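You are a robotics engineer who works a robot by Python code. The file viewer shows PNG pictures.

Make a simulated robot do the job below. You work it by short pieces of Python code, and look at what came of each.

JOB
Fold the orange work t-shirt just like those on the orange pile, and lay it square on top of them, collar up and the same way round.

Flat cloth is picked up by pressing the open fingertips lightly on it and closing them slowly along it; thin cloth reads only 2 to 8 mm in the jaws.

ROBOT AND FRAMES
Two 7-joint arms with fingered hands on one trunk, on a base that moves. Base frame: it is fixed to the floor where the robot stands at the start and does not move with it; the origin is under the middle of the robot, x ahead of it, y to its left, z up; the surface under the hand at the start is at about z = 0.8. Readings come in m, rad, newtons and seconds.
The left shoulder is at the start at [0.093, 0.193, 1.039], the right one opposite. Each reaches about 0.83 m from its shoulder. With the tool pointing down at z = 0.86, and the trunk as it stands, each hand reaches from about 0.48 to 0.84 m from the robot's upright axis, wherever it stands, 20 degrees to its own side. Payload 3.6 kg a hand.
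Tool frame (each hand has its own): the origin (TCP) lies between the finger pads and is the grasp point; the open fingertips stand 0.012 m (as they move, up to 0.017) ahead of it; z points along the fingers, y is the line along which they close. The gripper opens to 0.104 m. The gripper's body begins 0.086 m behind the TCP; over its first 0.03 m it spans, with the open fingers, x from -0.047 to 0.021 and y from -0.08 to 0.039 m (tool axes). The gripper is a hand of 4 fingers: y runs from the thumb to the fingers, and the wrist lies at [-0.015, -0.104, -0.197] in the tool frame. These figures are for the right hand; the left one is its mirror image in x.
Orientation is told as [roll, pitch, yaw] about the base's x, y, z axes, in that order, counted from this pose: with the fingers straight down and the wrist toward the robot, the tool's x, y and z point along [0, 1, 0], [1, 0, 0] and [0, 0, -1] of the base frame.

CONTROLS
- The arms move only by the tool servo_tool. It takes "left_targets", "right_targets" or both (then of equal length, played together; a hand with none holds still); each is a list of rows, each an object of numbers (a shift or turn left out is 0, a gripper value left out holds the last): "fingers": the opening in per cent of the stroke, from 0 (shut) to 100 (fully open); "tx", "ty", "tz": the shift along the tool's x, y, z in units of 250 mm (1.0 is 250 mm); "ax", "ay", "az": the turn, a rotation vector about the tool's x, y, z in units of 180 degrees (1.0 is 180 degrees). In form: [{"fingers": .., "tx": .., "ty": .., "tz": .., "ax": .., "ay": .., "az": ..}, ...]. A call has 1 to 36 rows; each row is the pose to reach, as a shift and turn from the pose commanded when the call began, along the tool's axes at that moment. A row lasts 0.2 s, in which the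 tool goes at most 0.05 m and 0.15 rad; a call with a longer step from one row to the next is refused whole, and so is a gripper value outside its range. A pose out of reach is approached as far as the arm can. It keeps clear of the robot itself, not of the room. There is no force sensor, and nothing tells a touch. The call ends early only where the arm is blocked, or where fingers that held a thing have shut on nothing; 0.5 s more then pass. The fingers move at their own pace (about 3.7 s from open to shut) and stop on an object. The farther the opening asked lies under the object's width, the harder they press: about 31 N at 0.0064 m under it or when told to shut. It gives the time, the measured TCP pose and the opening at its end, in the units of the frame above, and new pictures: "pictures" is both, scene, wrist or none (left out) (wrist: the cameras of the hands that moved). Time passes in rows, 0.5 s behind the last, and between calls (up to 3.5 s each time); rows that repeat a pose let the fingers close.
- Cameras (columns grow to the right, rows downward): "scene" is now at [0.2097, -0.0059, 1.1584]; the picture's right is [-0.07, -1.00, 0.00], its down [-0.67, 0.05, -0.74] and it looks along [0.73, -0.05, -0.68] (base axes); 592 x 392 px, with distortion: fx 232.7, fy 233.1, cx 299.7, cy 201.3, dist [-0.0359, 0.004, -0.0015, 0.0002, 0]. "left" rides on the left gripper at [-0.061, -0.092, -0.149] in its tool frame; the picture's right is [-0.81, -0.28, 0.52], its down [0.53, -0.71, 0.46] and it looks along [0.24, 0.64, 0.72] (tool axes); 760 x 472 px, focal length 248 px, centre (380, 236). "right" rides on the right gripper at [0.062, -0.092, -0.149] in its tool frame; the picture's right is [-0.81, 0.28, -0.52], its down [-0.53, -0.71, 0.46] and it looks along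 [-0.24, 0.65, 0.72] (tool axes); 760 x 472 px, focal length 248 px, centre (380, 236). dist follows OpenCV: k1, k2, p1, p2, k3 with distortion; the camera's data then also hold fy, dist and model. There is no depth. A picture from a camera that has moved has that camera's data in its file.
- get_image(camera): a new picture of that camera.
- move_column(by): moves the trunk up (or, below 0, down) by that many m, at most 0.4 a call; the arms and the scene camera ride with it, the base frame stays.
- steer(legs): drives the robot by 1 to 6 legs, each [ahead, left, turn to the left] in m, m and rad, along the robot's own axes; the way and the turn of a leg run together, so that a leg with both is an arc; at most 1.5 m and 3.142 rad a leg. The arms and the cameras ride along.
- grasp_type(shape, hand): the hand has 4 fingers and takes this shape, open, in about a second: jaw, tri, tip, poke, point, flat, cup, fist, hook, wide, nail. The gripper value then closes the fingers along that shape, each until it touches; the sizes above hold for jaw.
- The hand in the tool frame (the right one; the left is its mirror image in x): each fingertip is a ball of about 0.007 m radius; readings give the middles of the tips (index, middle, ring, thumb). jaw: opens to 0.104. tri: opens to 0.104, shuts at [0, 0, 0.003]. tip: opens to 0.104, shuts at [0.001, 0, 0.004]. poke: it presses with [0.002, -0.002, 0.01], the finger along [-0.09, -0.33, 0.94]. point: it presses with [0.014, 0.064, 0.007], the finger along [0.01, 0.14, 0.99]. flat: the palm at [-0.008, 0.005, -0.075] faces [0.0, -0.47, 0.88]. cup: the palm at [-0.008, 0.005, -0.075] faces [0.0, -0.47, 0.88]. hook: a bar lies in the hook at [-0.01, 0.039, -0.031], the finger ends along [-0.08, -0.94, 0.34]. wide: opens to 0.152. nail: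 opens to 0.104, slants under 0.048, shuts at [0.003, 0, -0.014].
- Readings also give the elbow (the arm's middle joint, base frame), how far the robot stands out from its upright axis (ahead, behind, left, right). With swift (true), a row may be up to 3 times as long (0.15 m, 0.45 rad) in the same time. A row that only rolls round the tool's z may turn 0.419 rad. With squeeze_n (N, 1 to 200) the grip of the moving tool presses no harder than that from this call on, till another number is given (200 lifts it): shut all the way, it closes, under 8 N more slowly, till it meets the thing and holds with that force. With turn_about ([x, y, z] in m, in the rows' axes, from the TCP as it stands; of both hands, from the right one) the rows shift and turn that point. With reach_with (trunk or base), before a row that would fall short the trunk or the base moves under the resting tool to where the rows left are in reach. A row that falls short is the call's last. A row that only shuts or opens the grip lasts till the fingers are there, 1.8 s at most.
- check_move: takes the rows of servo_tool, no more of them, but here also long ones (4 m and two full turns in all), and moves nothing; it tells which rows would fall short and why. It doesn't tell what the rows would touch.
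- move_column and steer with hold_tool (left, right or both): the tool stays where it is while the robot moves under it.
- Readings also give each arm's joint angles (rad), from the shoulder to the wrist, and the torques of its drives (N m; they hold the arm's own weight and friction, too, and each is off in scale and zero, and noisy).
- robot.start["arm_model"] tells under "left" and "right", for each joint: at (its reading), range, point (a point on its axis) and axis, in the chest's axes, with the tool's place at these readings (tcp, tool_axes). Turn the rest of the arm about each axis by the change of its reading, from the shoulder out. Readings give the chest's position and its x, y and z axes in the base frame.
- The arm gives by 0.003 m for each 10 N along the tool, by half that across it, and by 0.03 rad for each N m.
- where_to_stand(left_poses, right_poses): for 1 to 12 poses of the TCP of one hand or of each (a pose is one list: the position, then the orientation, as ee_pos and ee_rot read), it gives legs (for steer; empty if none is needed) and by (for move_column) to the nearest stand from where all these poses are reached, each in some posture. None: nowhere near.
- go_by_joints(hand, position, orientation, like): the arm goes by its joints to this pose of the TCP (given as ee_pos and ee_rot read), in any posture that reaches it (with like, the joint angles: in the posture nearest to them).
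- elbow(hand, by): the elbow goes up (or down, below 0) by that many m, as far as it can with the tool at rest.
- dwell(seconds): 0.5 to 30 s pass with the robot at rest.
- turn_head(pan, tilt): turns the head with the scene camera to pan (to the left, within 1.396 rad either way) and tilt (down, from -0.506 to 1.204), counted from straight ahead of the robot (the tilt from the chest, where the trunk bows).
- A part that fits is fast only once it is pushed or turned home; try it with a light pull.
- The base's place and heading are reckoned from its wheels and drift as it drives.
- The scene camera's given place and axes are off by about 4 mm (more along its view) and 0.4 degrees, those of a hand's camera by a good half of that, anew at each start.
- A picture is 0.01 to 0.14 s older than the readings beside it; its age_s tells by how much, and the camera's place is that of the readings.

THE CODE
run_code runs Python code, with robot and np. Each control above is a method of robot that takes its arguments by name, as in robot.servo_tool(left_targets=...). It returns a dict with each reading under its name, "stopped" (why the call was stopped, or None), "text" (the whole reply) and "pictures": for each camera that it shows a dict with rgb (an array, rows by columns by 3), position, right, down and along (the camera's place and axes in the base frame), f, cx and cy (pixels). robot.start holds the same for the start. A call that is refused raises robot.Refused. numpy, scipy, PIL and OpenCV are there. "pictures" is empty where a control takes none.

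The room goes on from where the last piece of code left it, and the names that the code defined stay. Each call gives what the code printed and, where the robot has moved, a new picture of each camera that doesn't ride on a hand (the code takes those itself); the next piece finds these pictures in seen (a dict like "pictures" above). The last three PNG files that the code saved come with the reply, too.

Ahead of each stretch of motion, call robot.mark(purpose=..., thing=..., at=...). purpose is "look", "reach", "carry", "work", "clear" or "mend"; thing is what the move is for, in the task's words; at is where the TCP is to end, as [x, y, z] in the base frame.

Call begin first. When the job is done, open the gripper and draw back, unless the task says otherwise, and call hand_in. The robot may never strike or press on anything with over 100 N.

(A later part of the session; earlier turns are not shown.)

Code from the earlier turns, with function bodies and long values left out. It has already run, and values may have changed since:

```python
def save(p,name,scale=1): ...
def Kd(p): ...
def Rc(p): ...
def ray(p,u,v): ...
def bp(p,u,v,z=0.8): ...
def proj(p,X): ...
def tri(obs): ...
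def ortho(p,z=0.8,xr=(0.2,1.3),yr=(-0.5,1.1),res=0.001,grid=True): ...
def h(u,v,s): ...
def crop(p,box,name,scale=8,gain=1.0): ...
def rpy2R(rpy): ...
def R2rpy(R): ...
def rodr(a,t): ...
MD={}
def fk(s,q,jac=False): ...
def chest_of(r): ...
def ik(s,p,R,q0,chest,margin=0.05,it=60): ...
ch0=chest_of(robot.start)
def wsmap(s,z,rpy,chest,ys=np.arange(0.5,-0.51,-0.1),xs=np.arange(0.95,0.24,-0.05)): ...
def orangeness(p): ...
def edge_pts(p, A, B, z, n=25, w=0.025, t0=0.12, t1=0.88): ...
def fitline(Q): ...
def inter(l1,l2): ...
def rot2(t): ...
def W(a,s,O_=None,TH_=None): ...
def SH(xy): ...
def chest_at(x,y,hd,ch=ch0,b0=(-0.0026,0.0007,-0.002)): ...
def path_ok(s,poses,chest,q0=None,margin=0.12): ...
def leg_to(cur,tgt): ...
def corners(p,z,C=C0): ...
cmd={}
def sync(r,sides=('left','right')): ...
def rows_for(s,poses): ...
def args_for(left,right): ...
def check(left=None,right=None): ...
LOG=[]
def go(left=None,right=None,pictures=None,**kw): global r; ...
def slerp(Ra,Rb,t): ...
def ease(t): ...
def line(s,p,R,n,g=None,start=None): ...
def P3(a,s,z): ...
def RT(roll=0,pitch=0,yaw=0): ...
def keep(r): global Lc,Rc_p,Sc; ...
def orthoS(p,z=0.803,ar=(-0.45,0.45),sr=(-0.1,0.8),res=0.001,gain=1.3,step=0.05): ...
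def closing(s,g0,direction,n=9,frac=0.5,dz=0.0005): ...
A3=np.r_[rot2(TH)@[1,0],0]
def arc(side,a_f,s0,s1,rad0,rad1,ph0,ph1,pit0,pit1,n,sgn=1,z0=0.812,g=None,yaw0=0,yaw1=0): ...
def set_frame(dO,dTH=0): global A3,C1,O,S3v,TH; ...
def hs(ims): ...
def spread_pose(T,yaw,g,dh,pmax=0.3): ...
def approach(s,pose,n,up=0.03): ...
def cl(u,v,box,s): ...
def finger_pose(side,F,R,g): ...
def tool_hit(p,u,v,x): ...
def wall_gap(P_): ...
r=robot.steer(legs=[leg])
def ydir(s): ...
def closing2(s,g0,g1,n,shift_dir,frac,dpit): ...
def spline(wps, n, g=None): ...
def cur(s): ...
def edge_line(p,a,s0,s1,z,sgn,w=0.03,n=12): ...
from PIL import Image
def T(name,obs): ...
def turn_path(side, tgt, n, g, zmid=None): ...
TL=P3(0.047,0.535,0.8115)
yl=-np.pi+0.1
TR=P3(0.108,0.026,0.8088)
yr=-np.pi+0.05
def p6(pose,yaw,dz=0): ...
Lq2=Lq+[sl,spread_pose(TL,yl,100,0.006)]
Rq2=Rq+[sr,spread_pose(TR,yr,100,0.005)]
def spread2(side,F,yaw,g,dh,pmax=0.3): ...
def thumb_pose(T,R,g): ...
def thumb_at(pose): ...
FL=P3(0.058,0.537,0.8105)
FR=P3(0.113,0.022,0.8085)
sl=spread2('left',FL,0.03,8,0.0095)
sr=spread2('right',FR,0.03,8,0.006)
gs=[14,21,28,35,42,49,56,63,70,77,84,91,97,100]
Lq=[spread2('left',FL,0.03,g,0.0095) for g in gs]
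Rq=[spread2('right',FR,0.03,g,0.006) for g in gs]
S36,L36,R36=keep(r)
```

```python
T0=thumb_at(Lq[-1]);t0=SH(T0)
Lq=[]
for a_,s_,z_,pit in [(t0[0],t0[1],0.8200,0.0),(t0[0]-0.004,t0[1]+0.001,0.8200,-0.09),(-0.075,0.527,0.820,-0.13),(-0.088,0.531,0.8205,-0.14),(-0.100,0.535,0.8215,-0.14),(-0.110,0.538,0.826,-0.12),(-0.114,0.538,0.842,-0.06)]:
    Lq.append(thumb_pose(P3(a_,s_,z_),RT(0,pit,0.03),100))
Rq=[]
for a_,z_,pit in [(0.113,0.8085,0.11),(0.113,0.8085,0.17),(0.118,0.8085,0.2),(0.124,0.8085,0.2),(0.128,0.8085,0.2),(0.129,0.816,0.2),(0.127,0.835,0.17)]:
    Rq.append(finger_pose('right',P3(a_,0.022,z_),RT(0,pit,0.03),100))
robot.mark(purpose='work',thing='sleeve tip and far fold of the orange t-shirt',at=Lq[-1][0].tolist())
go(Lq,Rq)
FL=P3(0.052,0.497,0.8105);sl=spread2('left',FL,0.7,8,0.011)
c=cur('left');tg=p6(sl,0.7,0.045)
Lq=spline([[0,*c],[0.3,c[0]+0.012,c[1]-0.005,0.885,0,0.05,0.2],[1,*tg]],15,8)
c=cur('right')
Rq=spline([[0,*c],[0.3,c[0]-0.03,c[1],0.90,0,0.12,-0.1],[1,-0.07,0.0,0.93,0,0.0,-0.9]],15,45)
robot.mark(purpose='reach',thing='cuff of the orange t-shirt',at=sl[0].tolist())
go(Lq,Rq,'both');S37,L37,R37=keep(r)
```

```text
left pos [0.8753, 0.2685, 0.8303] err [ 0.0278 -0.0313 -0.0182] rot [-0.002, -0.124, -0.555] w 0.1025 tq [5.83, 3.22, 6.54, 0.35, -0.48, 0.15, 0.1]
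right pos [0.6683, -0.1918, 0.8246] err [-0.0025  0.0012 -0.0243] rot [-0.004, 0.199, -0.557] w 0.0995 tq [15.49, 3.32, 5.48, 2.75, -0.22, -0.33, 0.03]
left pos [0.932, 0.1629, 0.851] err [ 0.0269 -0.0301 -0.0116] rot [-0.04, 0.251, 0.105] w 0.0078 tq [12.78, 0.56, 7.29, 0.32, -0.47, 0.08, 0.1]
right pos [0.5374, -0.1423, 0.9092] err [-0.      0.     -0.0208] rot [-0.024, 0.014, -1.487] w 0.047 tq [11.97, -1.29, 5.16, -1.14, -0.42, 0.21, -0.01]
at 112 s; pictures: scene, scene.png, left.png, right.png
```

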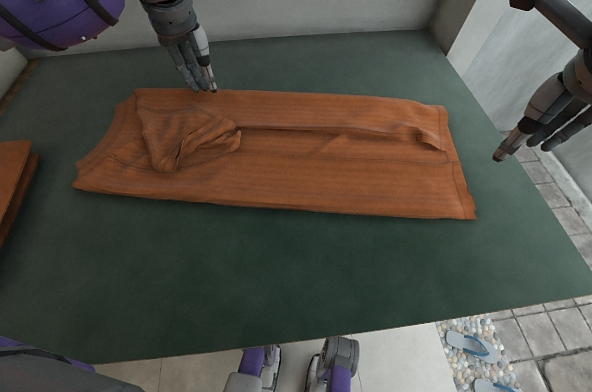

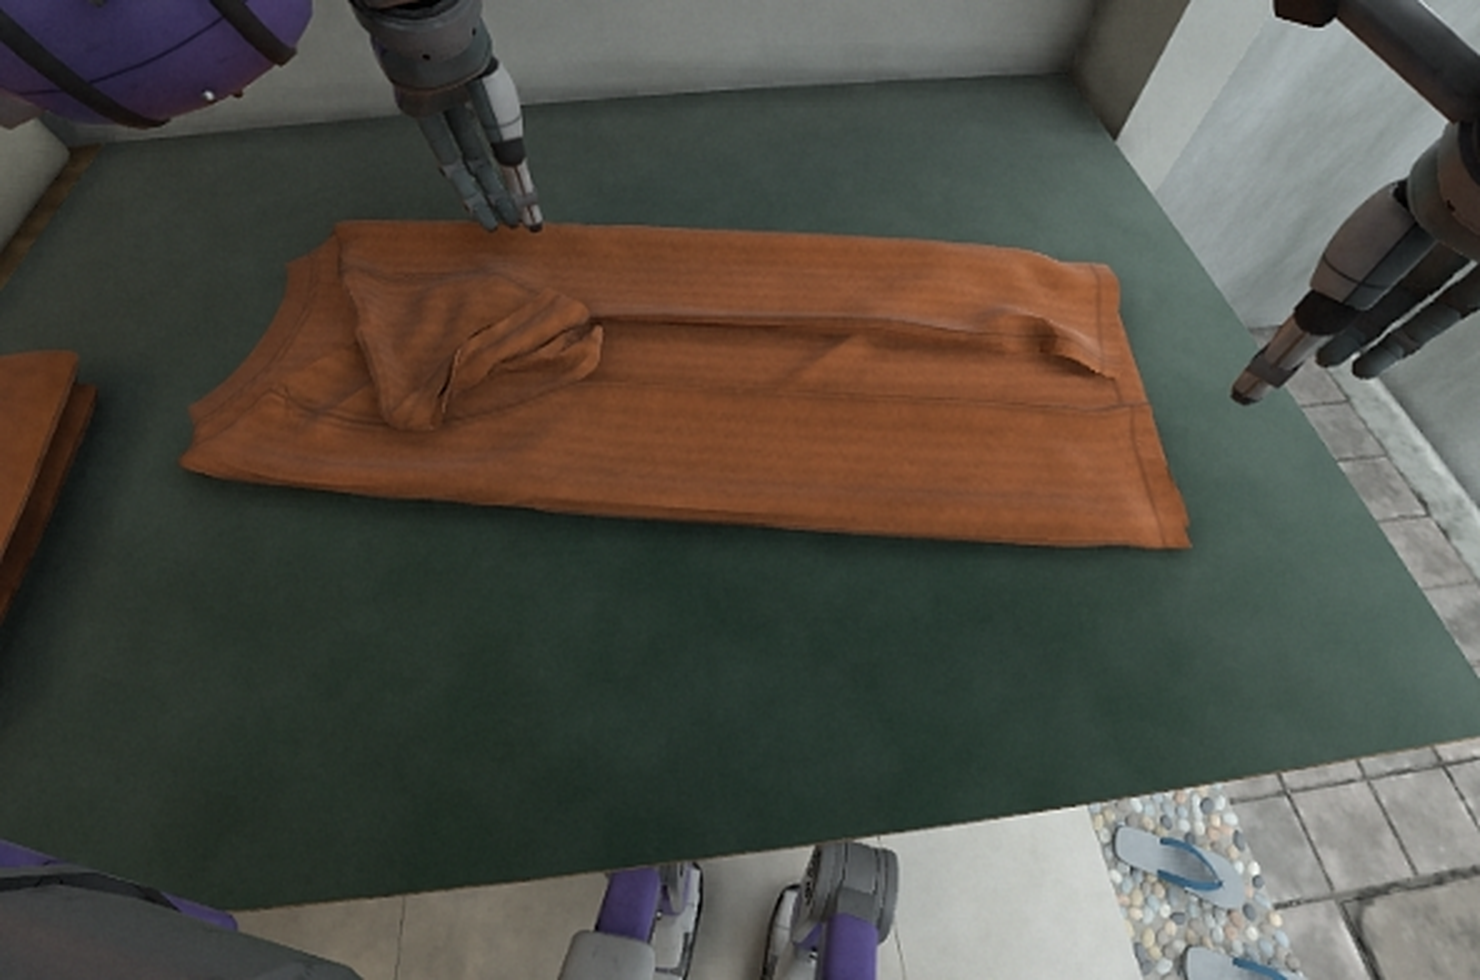

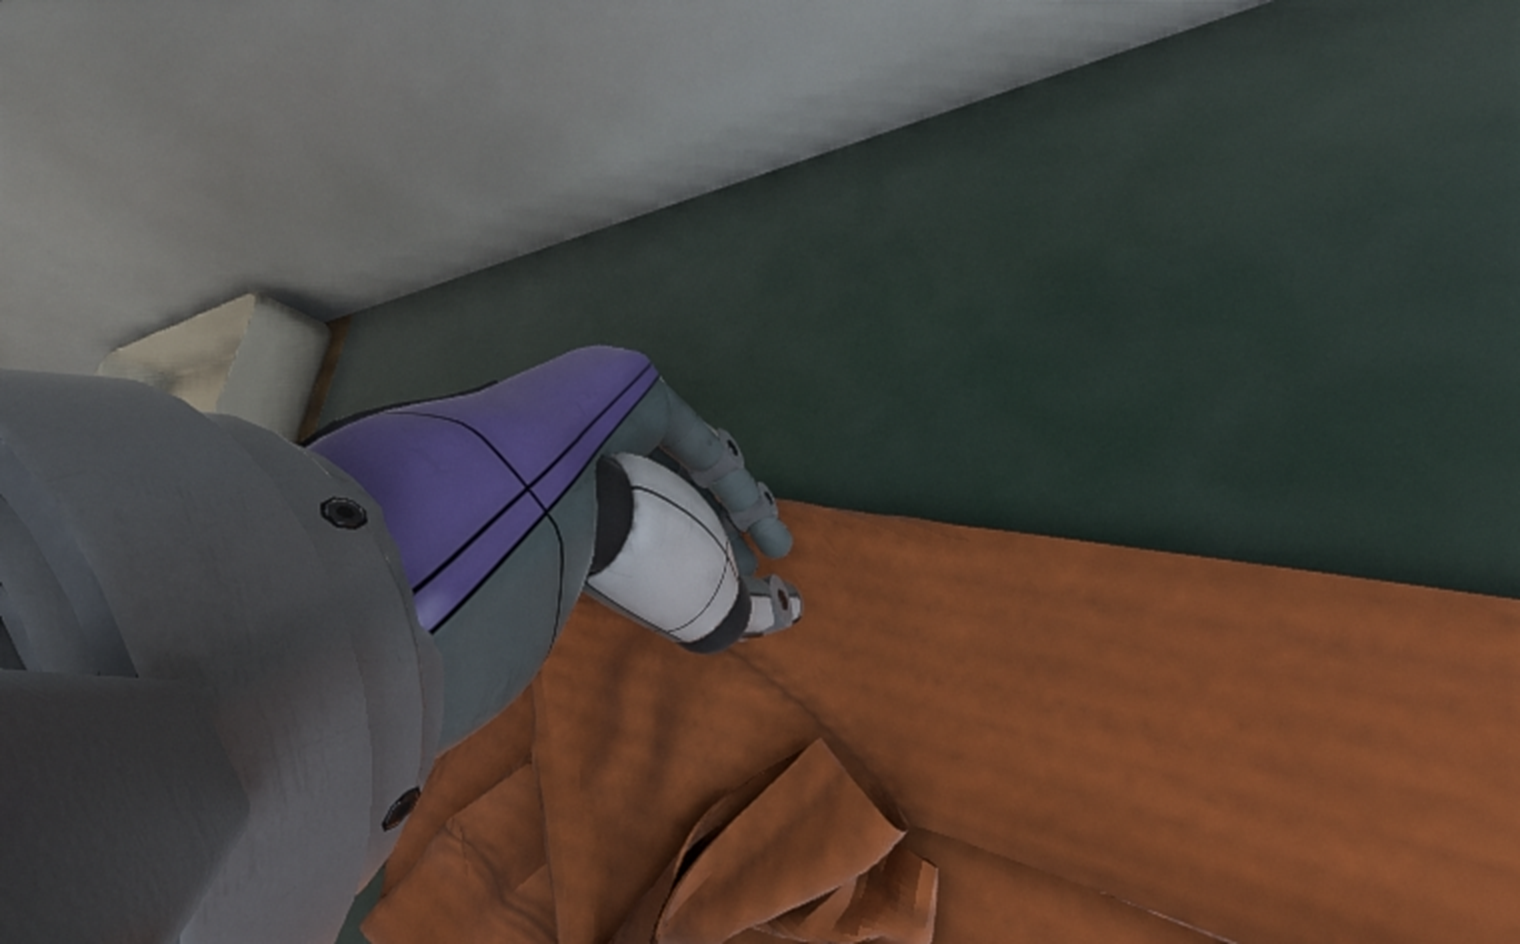

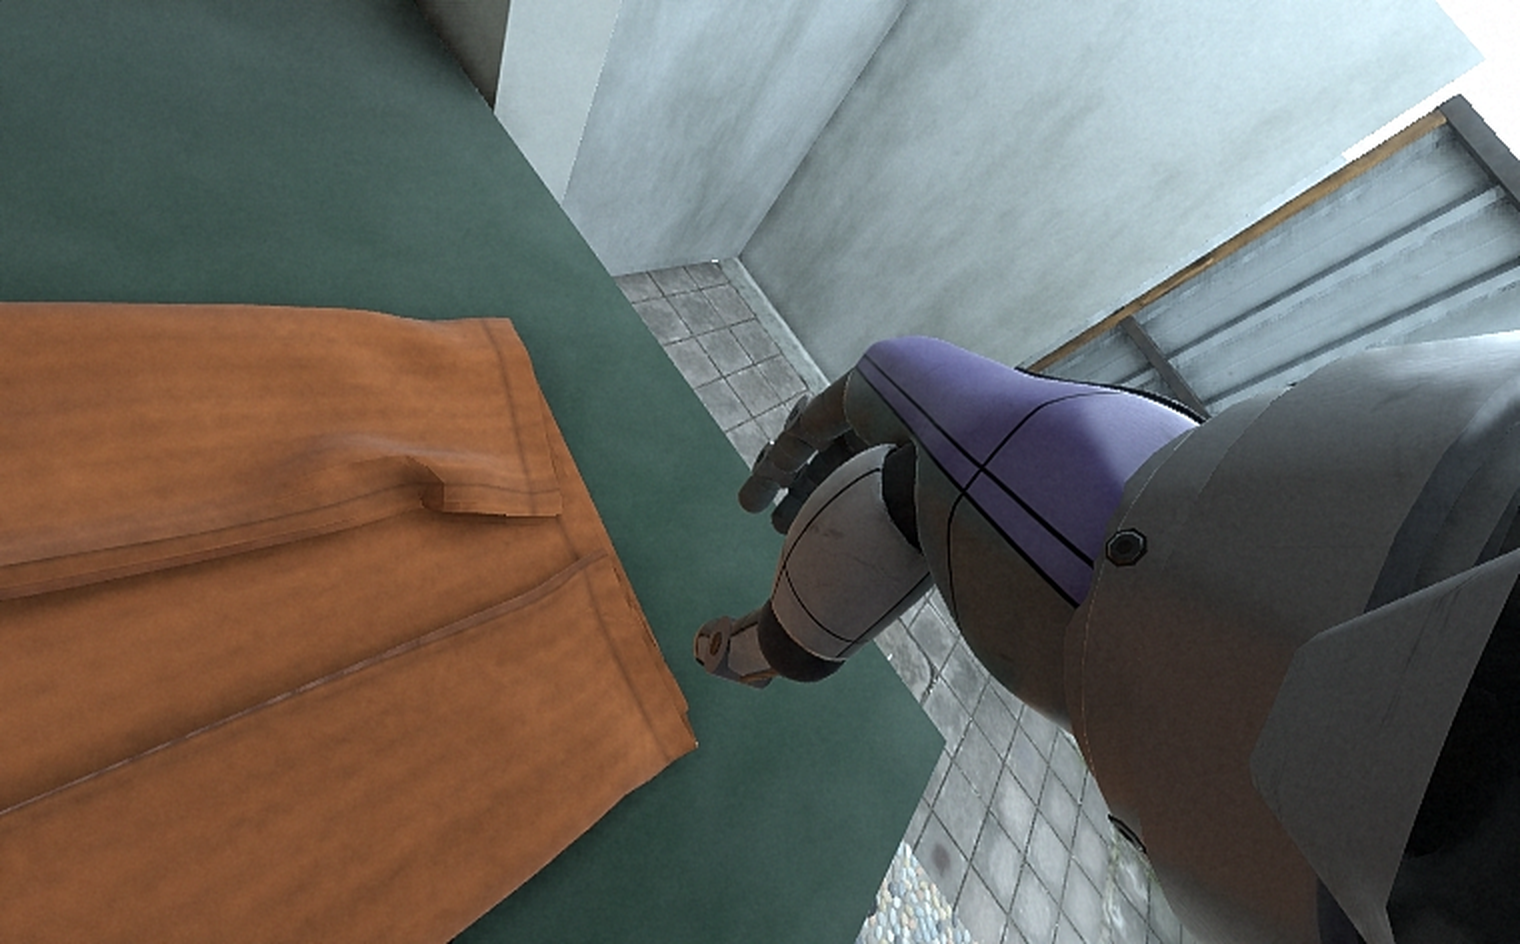

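```python
print(LOG[-2]['text']);print(LOG[-1]['text'])
sync(r)
print(np.round(cur('left'),4),np.round(cur('right'),4))
for s in('left','right'): print(MD[s]['rg'].T)
```

```text
time: 108.2
left_ee_pos: [0.8753, 0.2685, 0.8303]
left_ee_rot: [-0.002, -0.124, -0.555]
left_grip_width: 0.1025
left_shape: jaw
left_fingertips: [[-0.006, 0.0575, 0.0029], [0.0108, 0.0592, 0.0044], [0.0279, 0.0598, -0.0001], [0.0001, -0.0585, 0.0023]]
left_joint angles: [1.873, 1.618, -1.374, 2.508, 0.756, -1.147, 1.237]
left_joint torques: [5.83, 3.22, 6.54, 0.35, -0.48, 0.15, 0.1]
left_elbow: [0.754, 0.636, 1.041]
left hand out of reach, approached as far as the arm can: row 4 (row 4: joint 4 at its end (1 is at the shoulder); short by 0.015 m and 0.017 rad)
right_ee_pos: [0.6683, -0.1918, 0.8246]
right_ee_rot: [-0.004, 0.199, -0.557]
right_grip_width: 0.0995
right_shape: jaw
right_fingertips: [[0.0057, 0.0581, 0.0034], [-0.0103, 0.0548, 0.004], [-0.0287, 0.0603, -0.0002], [0.0, -0.059, 0.0017]]
right_joint angles: [1.707, 0.747, -0.892, 1.77, -2.157, 1.595, -2.505]
right_joint torques: [15.49, 3.32, 5.48, 2.75, -0.22, -0.33, 0.03]
right_elbow: [0.335, -0.18, 0.941]
left joints allow a turn about the tool's z of: [4.189, 0.0]
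right joints allow a turn about the tool's z of: [2.443, -0.349]
trunk travel left (down, up): [-0.267, 0.269]
robot x, y, heading: [0.342, 0.3146, -0.703]
stands out: [0.66, 0.29, 0.57, 0.47]
chest position: [0.4028, 0.2711, 1.0515]
chest axes: [[0.6177, -0.5248, -0.5857], [0.6475, 0.7621, 0.0], [0.4463, -0.3792, 0.8105]]
head pan, tilt: [0.199, 1.08]
time: 111.7
left_ee_pos: [0.932, 0.1629, 0.851]
left_ee_rot: [-0.04, 0.251, 0.105]
left_grip_width: 0.0078
left_shape: jaw
left_fingertips: [[-0.0057, 0.0103, 0.0051], [0.0105, 0.0113, 0.005], [0.0278, 0.011, 0.0002], [0.0005, -0.0133, 0.0034]]
left_joint angles: [2.079, 0.977, -1.33, 1.852, 1.147, -1.721, 1.628]
left_joint torques: [12.78, 0.56, 7.29, 0.32, -0.47, 0.08, 0.1]
left_elbow: [0.848, 0.465, 1.024]
right_ee_pos: [0.5374, -0.1423, 0.9092]
right_ee_rot: [-0.024, 0.014, -1.487]
right_grip_width: 0.047
right_shape: jaw
right_fingertips: [[0.0056, 0.0298, 0.0038], [-0.0107, 0.0298, 0.0038], [-0.0268, 0.0318, 0.0004], [-0.0003, -0.0307, 0.0026]]
right_joint angles: [2.344, 0.995, -1.464, 2.356, -1.909, 2.012, -1.147]
right_joint torques: [11.97, -1.29, 5.16, -1.14, -0.42, 0.21, -0.01]
right_elbow: [0.278, -0.198, 1.072]
left joints allow a turn about the tool's z of: [2.967, -1.92]
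right joints allow a turn about the tool's z of: [4.538, -1.396]
trunk travel left (down, up): [-0.267, 0.269]
robot x, y, heading: [0.342, 0.3146, -0.701]
stands out: [0.6, 0.29, 0.51, 0.5]
chest position: [0.403, 0.2711, 1.0517]
chest axes: [[0.6177, -0.5248, -0.5857], [0.6474, 0.7622, -0.0001], [0.4465, -0.3791, 0.8105]]
head pan, tilt: [0.199, 1.08]
[ 0.0909  0.4722  0.851  -0.04    0.251   0.689 ] [-0.07    0.      0.9092 -0.024   0.014  -0.903 ]
[[-1.1519 -0.4014 -2.5656  0.0349 -2.8623 -2.0071 -3.002 ]
 [ 2.9671  2.5656  2.5656  2.5133  2.8623  2.0071  3.002 ]]
[[-1.1519 -0.4014 -2.5656  0.0349 -2.8623 -2.0071 -3.002 ]
 [ 2.9671  2.5656  2.5656  2.5133  2.8623  2.0071  3.002 ]]
at 112 s; pictures: none, as the robot has not moved
```

```python
def short(left=None,right=None):
    r_=robot.check_move(**args_for(left,right))
    return [r_[k] for k in r_ if 'fall short' in k]
def go(left=None,right=None,pictures=None,force=False,**kw):
    global r
    sh=short(left,right)
    if sh and not force: raise RuntimeError('would fall short: %s'%sh)
    k=args_for(left,right);k.update(kw)
    if pictures: k['pictures']=pictures
    r=robot.servo_tool(**k);LOG.append({a:b for a,b in r.items() if a!='pictures'})
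    bad=bool(r['stopped']) or 'out of reach' in r['text']
    for s,ps in (('left',left),('right',right)):
        if ps is None: continue
        err=np.array(r[s+'_ee_pos'])-ps[-1][0]
        if np.linalg.norm(err)>0.008: bad=True
        cmd[s]=(np.array(ps[-1][0],float),ps[-1][1])
        print(s,'pos',np.round([*SH(r[s+'_ee_pos']),r[s+'_ee_pos'][2]],4),'err',np.round(err,4),'rot',r[s+'_ee_rot'],'w',r[s+'_grip_width'],'q',r[s+'_joint angles'],'tq',r[s+'_joint torques'])
    if bad:
        print(r['text']);sync(r);raise RuntimeError('move ended early')
    return r
FL=P3(0.056,0.495,0.8105);sl=spread2('left',FL,0.7,8,0.011)
q=approach('left',sl,5,0.025)+[spread2('left',FL,0.7,g,0.011) for g in range(13,101,5)]
print(short(q))
Image.fromarray(orthoS(S37,0.815,(-0.2,0.2),(-0.05,0.75),0.0006,1.4)).save('c.png')
crop(L37,(290,350,490,472),'a.png',6,1.6);crop(S37,(125,85,255,185),'b.png',10,1.5)
print(ch0, r['chest position'])
```

```text
[]
(array([ 0.0764, -0.    ,  1.0505]), array([[ 0.8099,  0.    ,  0.5865],
       [ 0.    ,  1.    ,  0.    ],
       [-0.5865,  0.    ,  0.8099]])) [0.403, 0.2711, 1.0517]
at 112 s; pictures: scene, c.png, a.png, b.png
```

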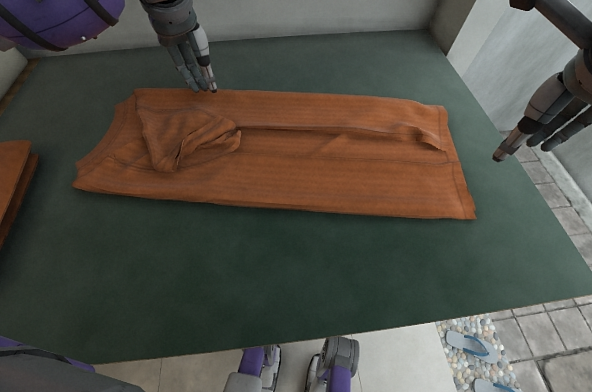

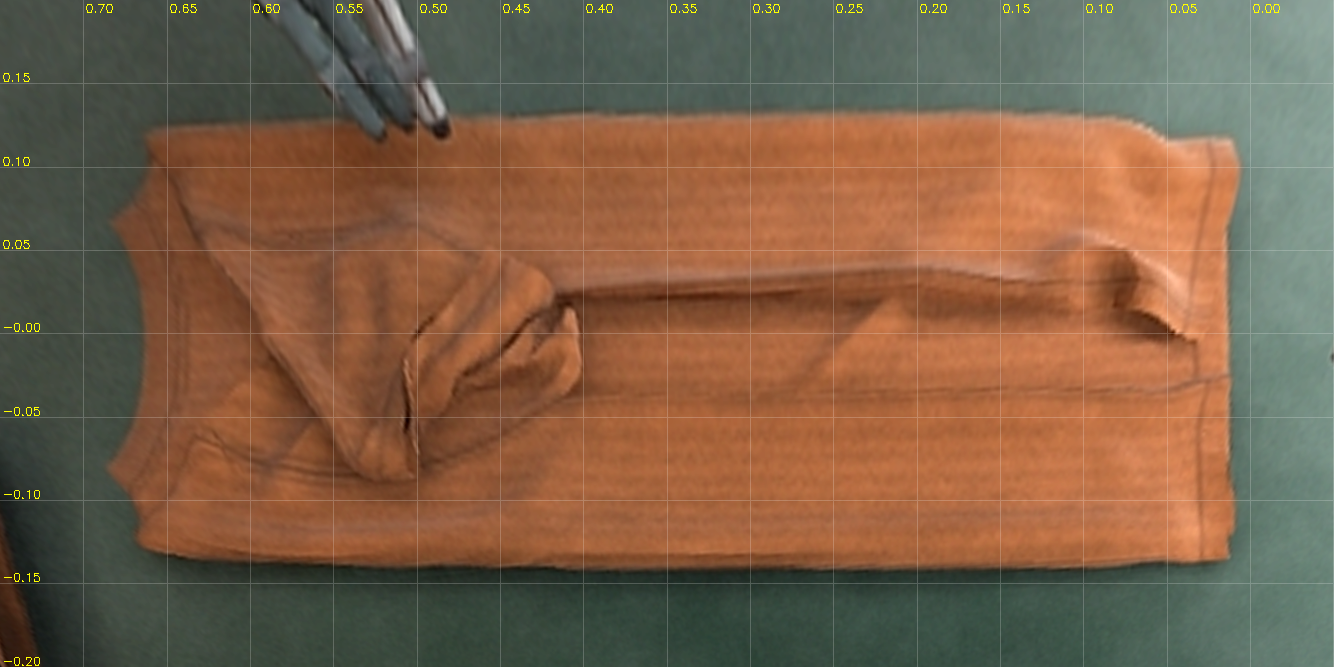

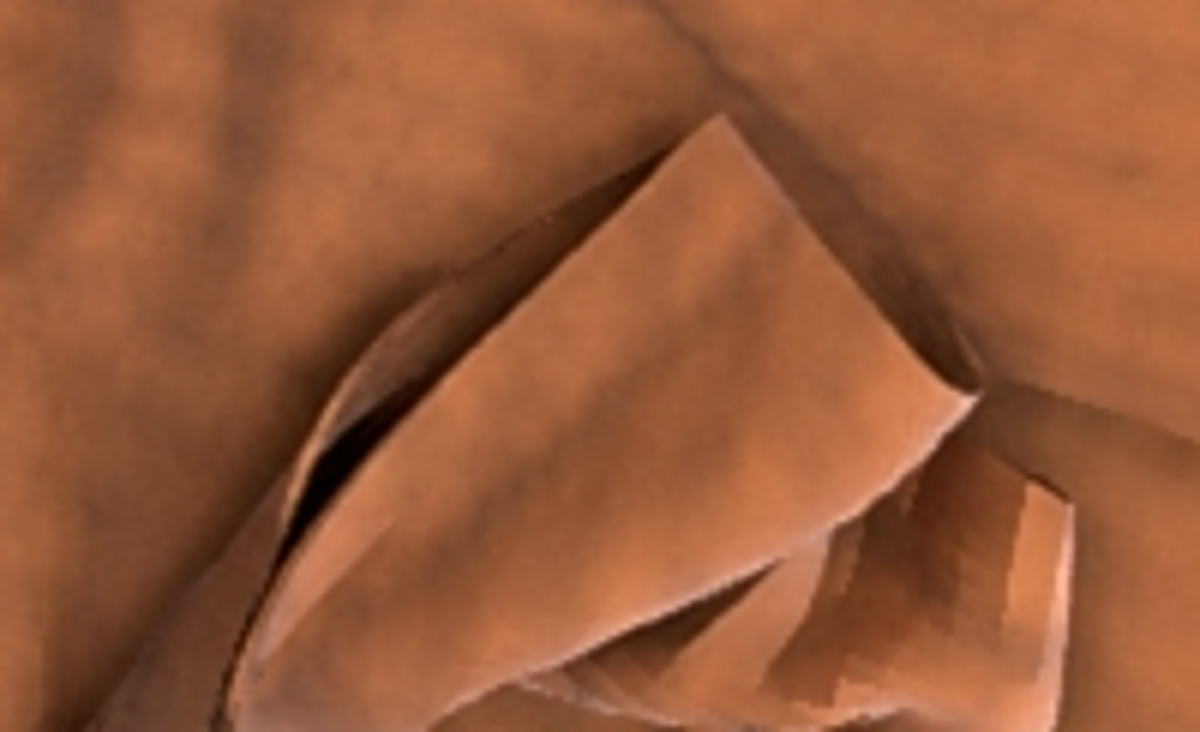

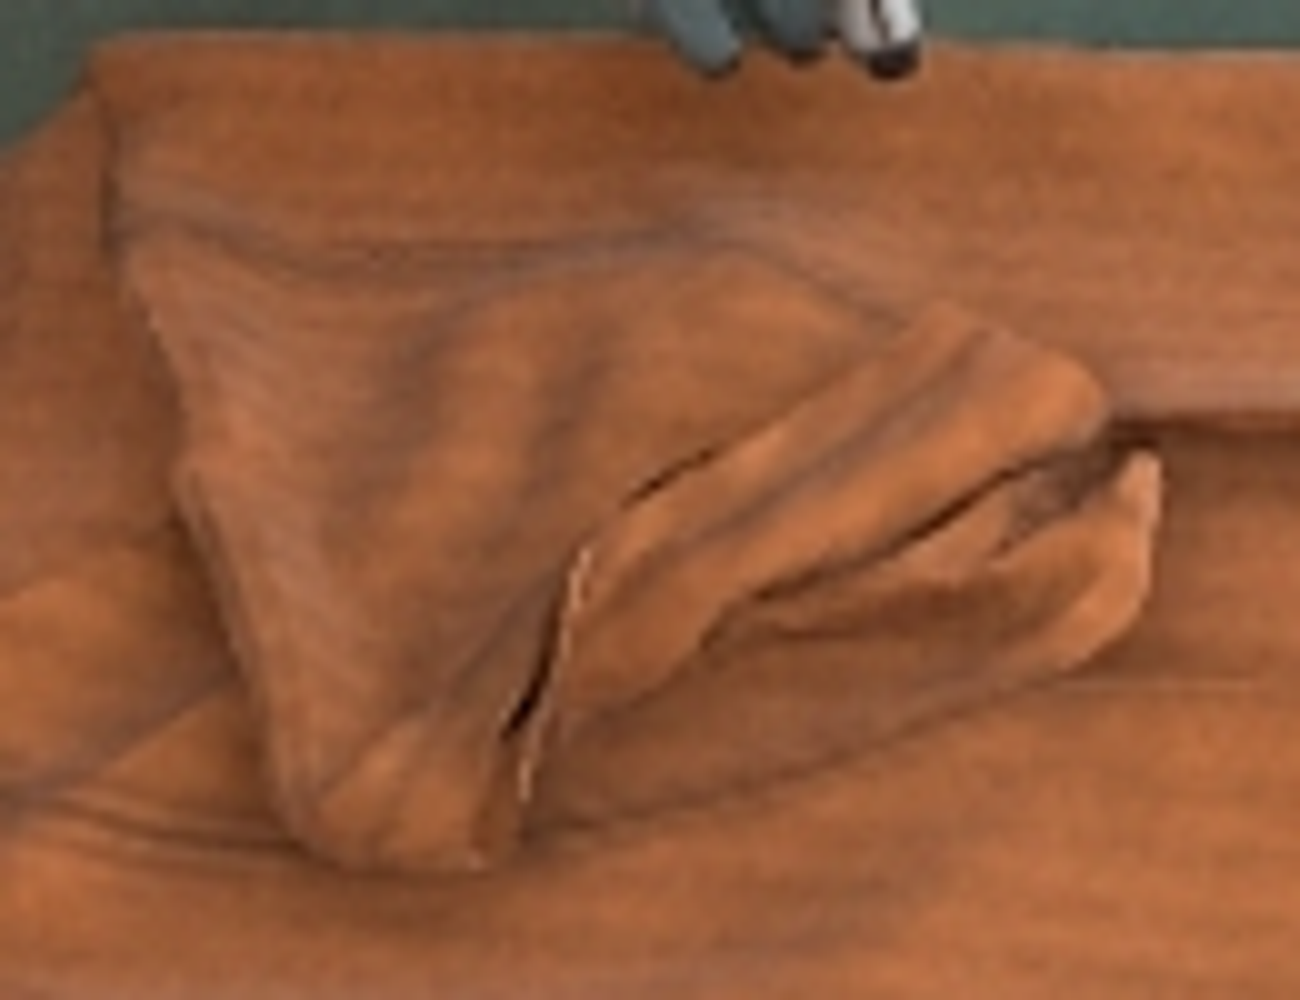

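```python
FL=P3(0.043,0.508,0.8105);yw=0.72;sl=spread2('left',FL,yw,8,0.0105)
yd=A3*np.cos(yw)+S3v*np.sin(yw)
q=line('left',sl[0]+yd*0.012+[0,0,0.022],sl[1],4,8)+[(sl[0]+yd*0.006+[0,0,0.011],sl[1],8),(sl[0]+yd*0.001+[0,0,0.004],sl[1],8),sl]
robot.mark(purpose='reach',thing='far sleeve of the orange t-shirt',at=sl[0].tolist())
go(q)
q=[spread2('left',FL,yw,g,0.0105) for g in list(range(13,99,5))+[100]]
robot.mark(purpose='work',thing='cuff of the orange t-shirt',at=q[-1][0].tolist())
go(q,None,'both');S38,L38,R38=keep(r)
```

```text
left pos [0.0438 0.4937 0.8194] err [ 0.0006 -0.0002  0.0018] rot [-0.007, 0.293, 0.131] w 0.0081 q [1.99, 1.107, -1.326, 2.007, 1.159, -1.705, 1.684] tq [9.31, 0.33, 6.18, 1.04, 0.23, 0.0, 0.1]
left pos [0.0065 0.4606 0.8206] err [-0.0001 -0.0006  0.0014] rot [-0.002, 0.073, 0.129] w 0.0966 q [1.972, 1.026, -1.374, 2.281, 0.96, -1.902, 1.963] tq [9.55, 0.44, 5.0, -0.03, -0.03, -0.16, 0.06]
at 118 s; pictures: scene, scene.png, left.png, right.png
```

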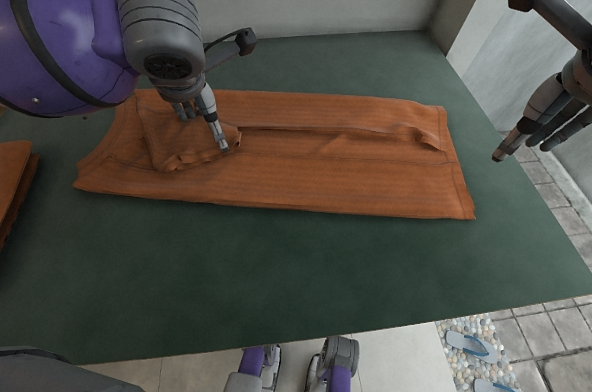

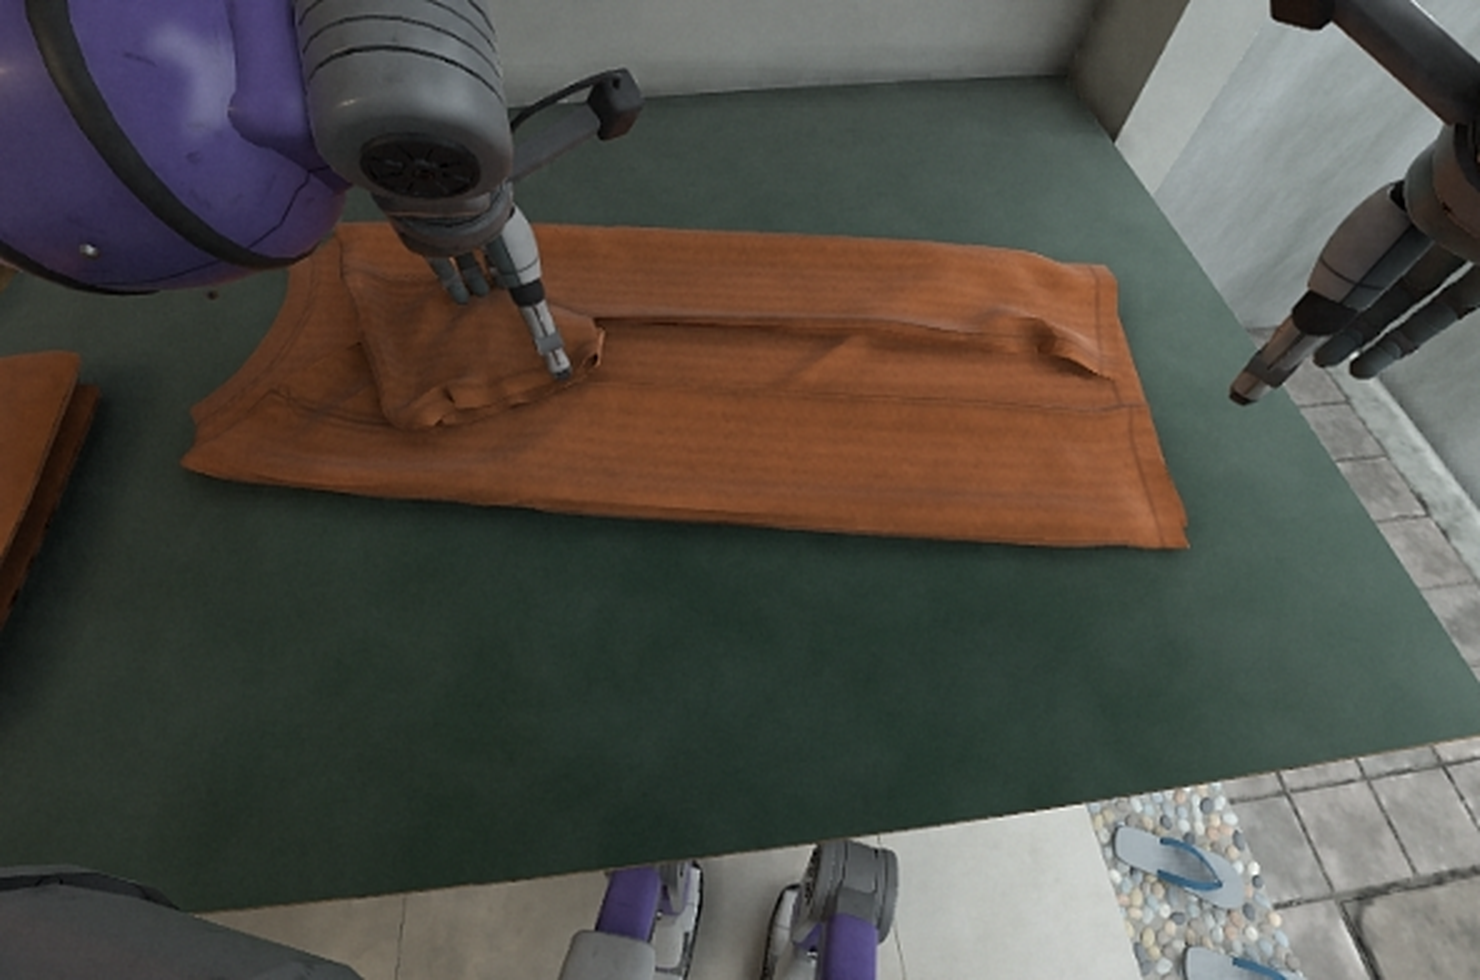

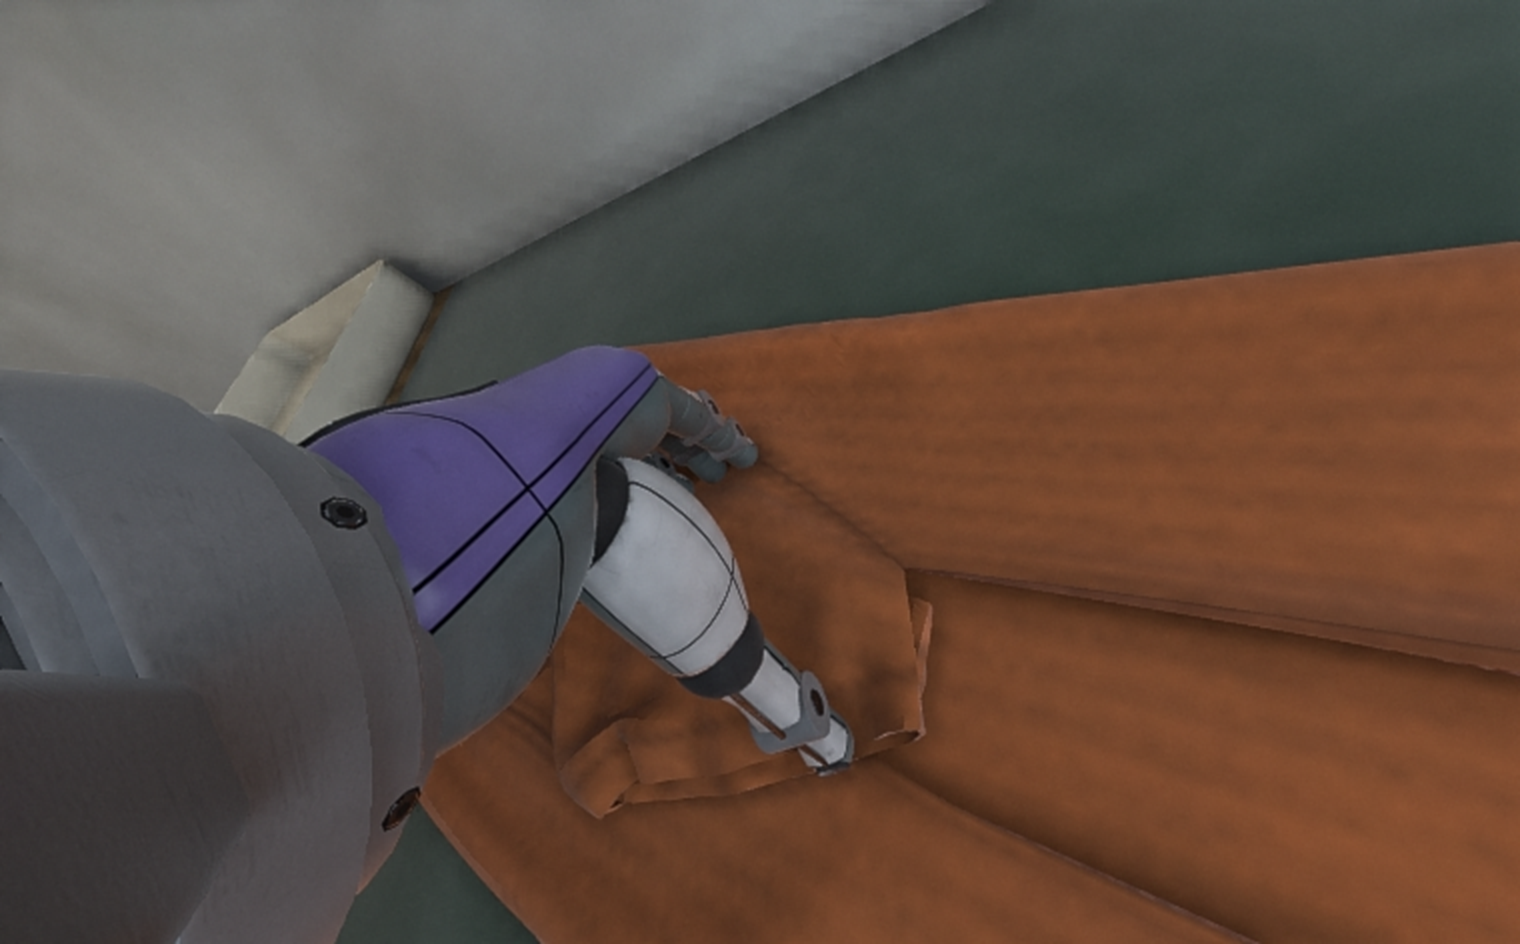

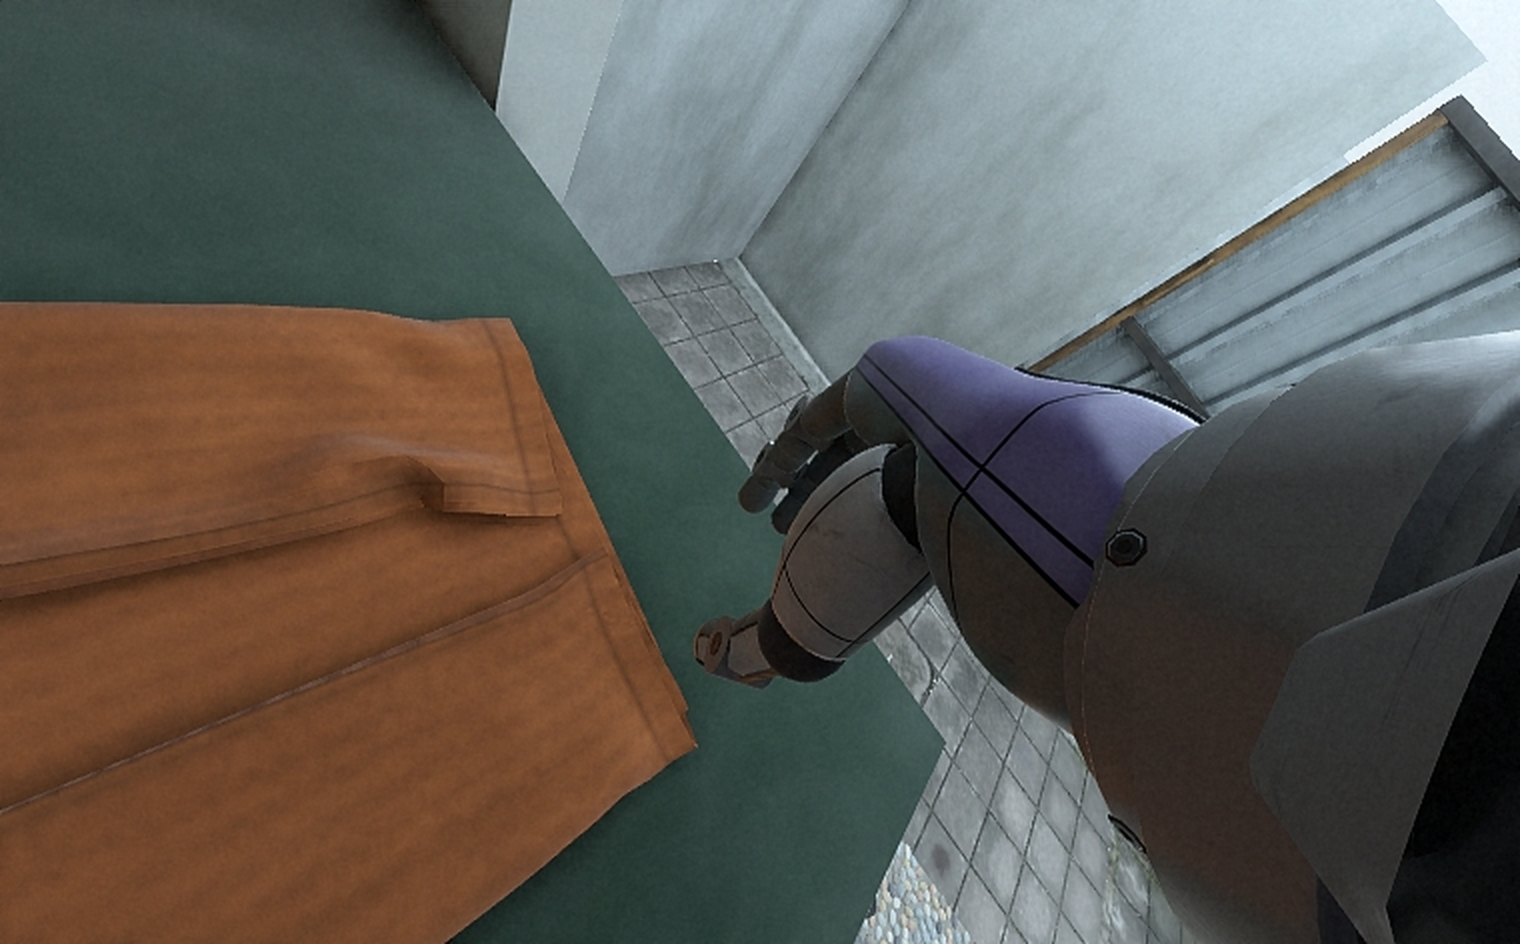

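```python
def segd(p1,q1,p2,q2):
    t=np.linspace(0,1,12)[:,None];A=p1+(q1-p1)*t;B=p2+(q2-p2)*t
    return np.linalg.norm(A[:,None]-B[None],axis=2).min()
def caps(s,q):
    p,R,J,P_=fk(s,q,True);m=1 if s=='right' else -1
    wr=p+R@np.array([-0.015*m,-0.104,-0.197])
    cam=p+R@np.array([0.062*m,-0.092,-0.149]);palm=p+R@np.array([-0.012*m,-0.02,-0.10])
    return [(P_[1],P_[3],0.06),(P_[3],P_[5],0.06),(P_[5],wr,0.045),(wr,palm,0.045),(palm,p,0.03),(cam,cam,0.028)]
def clear(ql,qr):
    return min(segd(a[0],a[1],b[0],b[1])-a[2]-b[2] for a in caps('left',ql) for b in caps('right',qr))
for s in('left','right'):
    p,R,J,P_=fk(s,np.array(r[s+'_joint angles']),True);print(s,np.round(P_,3),np.round(p,3),np.round(caps(s,np.array(r[s+'_joint angles']))[2][1],3))
q0L=np.array([2.169, 1.164, -1.312, 1.929, 1.379, -1.569, -0.3]);q0R=np.array(r['right_joint angles'])
def ev(base,PL,PR,qL=q0L,qR=q0R,margin=0.08):
    ch=chest_at(*base)
    eL,QL=path_ok('left',PL,ch,qL,margin);eR,QR=path_ok('right',PR,ch,qR,margin)
    return max(eL,0),max(eR,0),min(clear(a,b) for a,b in zip(QL,QR)),QL,QR
def edge_a(s): return -0.26-0.195*s
hp=-np.pi/2
PL0=[[0.085,0.02,0.88,0,0,hp],[0.085,0.02,0.81,0,0,hp]];PR0=[[-0.095,0.02,0.88,0,0,hp],[-0.095,0.02,0.81,0,0,hp]]
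import time;t0=time.time()
for hd in(-0.2,-0.5,-0.8):
  for s_ in(0.0,0.1,0.2,0.3,0.4):
    row=[]
    for a_ in(-0.46,-0.52,-0.58,-0.64):
        eL,eR,c,_,_=ev((a_,s_,hd),PL0,PR0);row.append('%.3f/%.3f/%+.2f'%(eL,eR,c))
    print(hd,s_,row)
print(time.time()-t0)
```

```text
left [[0.02  0.125 0.   ]
 [0.02  0.193 0.   ]
 [0.065 0.273 0.019]
 [0.189 0.445 0.078]
 [0.233 0.367 0.115]
 [0.275 0.182 0.165]
 [0.319 0.204 0.139]] [0.453 0.238 0.041] [0.276 0.183 0.165]
right [[ 0.02  -0.125  0.   ]
 [ 0.02  -0.193  0.   ]
 [ 0.057 -0.271  0.035]
 [ 0.157 -0.438  0.137]
 [ 0.185 -0.355  0.177]
 [ 0.203 -0.164  0.216]
 [ 0.247 -0.187  0.193]] [ 0.384 -0.228  0.101] [ 0.204 -0.164  0.216]
-0.2 0.0 ['0.000/0.000/-0.00', '0.000/0.000/-0.00', '0.000/0.006/-0.01', '0.009/0.026/-0.08']
-0.2 0.1 ['0.000/0.000/-0.00', '0.000/0.000/-0.00', '0.000/0.000/-0.00', '0.087/0.000/-0.06']
-0.2 0.2 ['0.000/0.000/-0.00', '0.000/0.000/+0.00', '0.001/0.000/-0.03', '0.052/0.000/-0.04']
-0.2 0.3 ['0.000/0.000/-0.00', '0.000/0.000/-0.00', '0.046/0.000/-0.03', '0.093/0.000/-0.03']
-0.2 0.4 ['0.024/0.000/-0.01', '0.054/0.000/-0.01', '0.089/0.000/-0.01', '0.141/0.000/-0.00']
-0.5 0.0 ['0.000/0.067/+0.04', '0.000/0.076/+0.06', '0.000/0.092/+0.08', '0.000/0.115/+0.08']
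-0.5 0.1 ['0.000/0.000/-0.00', '0.000/0.004/+0.00', '0.000/0.023/+0.02', '0.000/0.050/+0.04']
-0.5 0.2 ['0.000/0.000/-0.00', '0.000/0.000/-0.00', '0.000/0.000/+0.00', '0.000/0.000/-0.04']
-0.5 0.3 ['0.000/0.000/-0.00', '0.000/0.000/-0.00', '0.000/0.000/+0.00', '0.036/0.000/-0.03']
-0.5 0.4 ['0.000/0.000/-0.00', '0.000/0.000/-0.00', '0.042/0.000/-0.02', '0.086/0.000/-0.02']
-0.8 0.0 ['0.000/0.141/+0.03', '0.000/0.157/+0.05', '0.000/0.180/+0.08', '0.000/0.219/+0.06']
-0.8 0.1 ['0.000/0.066/+0.05', '0.000/0.085/+0.08', '0.000/0.111/+0.10', '0.000/0.143/+0.11']
-0.8 0.2 ['0.000/0.000/-0.00', '0.000/0.020/+0.01', '0.000/0.050/+0.05', '0.000/0.121/+0.10']
-0.8 0.3 ['0.000/0.000/+0.00', '0.000/0.000/-0.00', '0.000/0.002/+0.00', '0.000/0.062/+0.05']
-0.8 0.4 ['0.000/0.000/-0.00', '0.000/0.000/-0.00', '0.000/0.000/-0.00', '0.035/0.022/-0.01']
1.38840651512146
at 118 s; pictures: none, as the robot has not moved
```

```python
def HP(side,a,s,z,pit=0,toe=0.15,rl=0.1):
    return [a,s,z,-rl if side=='left' else rl,pit,hp-toe if side=='left' else hp+toe]
def both(s,z,pit=0,aL=0.082,aR=-0.092,**k): return HP('left',aL,s,z,pit,**k),HP('right',aR,s,z,pit,**k)
def seq(lst,**k):
    x=[both(*v,**k) for v in lst];return [i[0] for i in x],[i[1] for i in x]
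S0=seq([(0.02,0.88),(0.02,0.81)]);S1=seq([(0.55,0.98),(0.62,0.9),(0.67,0.83),(0.71,0.825)])
for nm,SS,ss in(('start',S0,(0.15,0.25,0.35,0.45)),('end',S1,(0.45,0.55,0.65,0.75,0.85))):
  print(nm)
  for hd in(0.1,-0.2,-0.45,-0.7):
    for s_ in ss:
      row=[]
      for a_ in(-0.5,-0.56,-0.62,-0.68):
        if a_>edge_a(s_)-0.16: row.append('      -          ');continue
        eL,eR,c,_,_=ev((a_,s_,hd),*SS);row.append('%.3f/%.3f/%+.2f'%(eL,eR,c))
      print(hd,s_,row)
```

```text
start
0.1 0.15 ['0.005/0.000/+0.01', '0.048/0.000/-0.01', '0.105/0.000/-0.00', '0.148/0.000/-0.04']
0.1 0.25 ['0.051/0.008/+0.01', '0.089/0.000/+0.00', '0.129/0.000/-0.01', '0.171/0.000/-0.03']
0.1 0.35 ['0.124/0.028/+0.03', '0.153/0.000/+0.04', '0.183/0.000/+0.02', '0.220/0.000/+0.02']
0.1 0.45 ['      -          ', '0.226/0.000/+0.09', '0.255/0.000/+0.08', '0.285/0.000/+0.08']
-0.2 0.15 ['0.000/0.000/+0.05', '0.000/0.000/-0.00', '0.046/0.000/-0.01', '0.095/0.000/-0.03']
-0.2 0.25 ['0.000/0.000/+0.05', '0.033/0.000/+0.02', '0.080/0.000/-0.01', '0.127/0.000/-0.03']
-0.2 0.35 ['0.035/0.000/+0.03', '0.073/0.000/+0.00', '0.124/0.000/-0.00', '0.171/0.000/-0.02']
-0.2 0.45 ['      -          ', '0.127/0.000/+0.02', '0.178/0.000/+0.01', '0.226/0.000/+0.05']
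-0.45 0.15 ['0.000/0.000/+0.05', '0.000/0.000/+0.04', '0.005/0.000/-0.04', '0.055/0.006/-0.02']
-0.45 0.25 ['0.000/0.000/+0.05', '0.000/0.000/+0.03', '0.036/0.000/+0.01', '0.083/0.000/-0.02']
-0.45 0.35 ['0.000/0.000/+0.05', '0.034/0.000/+0.02', '0.078/0.000/-0.00', '0.123/0.000/-0.01']
-0.45 0.45 ['      -          ', '0.091/0.000/+0.01', '0.132/0.000/+0.00', '0.175/0.000/-0.01']
-0.7 0.15 ['0.000/0.001/+0.05', '0.000/0.020/+0.07', '0.000/0.072/+0.07', '0.079/0.125/+0.05']
-0.7 0.25 ['0.000/0.000/+0.05', '0.000/0.000/+0.05', '0.000/0.000/+0.00', '0.047/0.053/+0.05']
-0.7 0.35 ['0.000/0.000/+0.05', '0.000/0.000/+0.05', '0.036/0.000/+0.01', '0.082/0.007/-0.01']
-0.7 0.45 ['      -          ', '0.044/0.000/+0.02', '0.086/0.000/+0.00', '0.129/0.004/-0.01']
end
0.1 0.45 ['      -          ', '0.059/0.082/-0.09', '0.080/0.088/-0.08', '0.130/0.115/-0.07']
0.1 0.55 ['      -          ', '0.037/0.006/-0.11', '0.083/0.014/-0.10', '0.132/0.030/-0.10']
0.1 0.65 ['      -          ', '0.058/0.011/-0.10', '0.100/0.000/-0.07', '0.150/0.000/-0.08']
0.1 0.75 ['      -          ', '      -          ', '0.125/0.007/-0.03', '0.178/0.000/-0.05']
0.1 0.85 ['      -          ', '      -          ', '0.171/0.018/-0.02', '0.209/0.000/-0.05']
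-0.2 0.45 ['      -          ', '0.000/0.173/+0.01', '0.043/0.182/-0.00', '0.092/0.226/+0.00']
-0.2 0.55 ['      -          ', '0.000/0.093/-0.01', '0.067/0.103/-0.10', '0.083/0.147/-0.03']
-0.2 0.65 ['      -          ', '0.001/0.017/-0.03', '0.059/0.028/-0.08', '0.097/0.048/-0.05']
-0.2 0.75 ['      -          ', '      -          ', '0.077/0.000/-0.04', '0.124/0.000/-0.05']
-0.2 0.85 ['      -          ', '      -          ', '0.117/0.000/-0.01', '0.161/0.000/-0.03']
-0.45 0.45 ['      -          ', '0.000/0.258/+0.07', '0.021/0.272/+0.02', '0.070/0.320/+0.07']
-0.45 0.55 ['      -          ', '0.000/0.166/+0.06', '0.000/0.180/+0.00', '0.050/0.230/+0.03']
-0.45 0.65 ['      -          ', '0.000/0.088/+0.03', '0.010/0.103/-0.04', '0.060/0.174/-0.00']
-0.45 0.75 ['      -          ', '      -          ', '0.036/0.032/-0.04', '0.083/0.079/-0.01']
-0.45 0.85 ['      -          ', '      -          ', '0.073/0.000/-0.04', '0.117/0.001/-0.02']
-0.7 0.45 ['      -          ', '0.000/0.325/+0.06', '0.014/0.345/+0.05', '0.071/0.463/+0.10']
-0.7 0.55 ['      -          ', '0.000/0.245/+0.07', '0.000/0.266/+0.06', '0.088/0.432/+0.10']
-0.7 0.65 ['      -          ', '0.000/0.158/+0.06', '0.000/0.192/+0.07', '0.032/0.311/+0.06']
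-0.7 0.75 ['      -          ', '      -          ', '0.001/0.108/-0.01', '0.061/0.205/+0.06']
-0.7 0.85 ['      -          ', '      -          ', '0.035/0.068/-0.00', '0.079/0.114/+0.01']
at 118 s; pictures: none, as the robot has not moved
```

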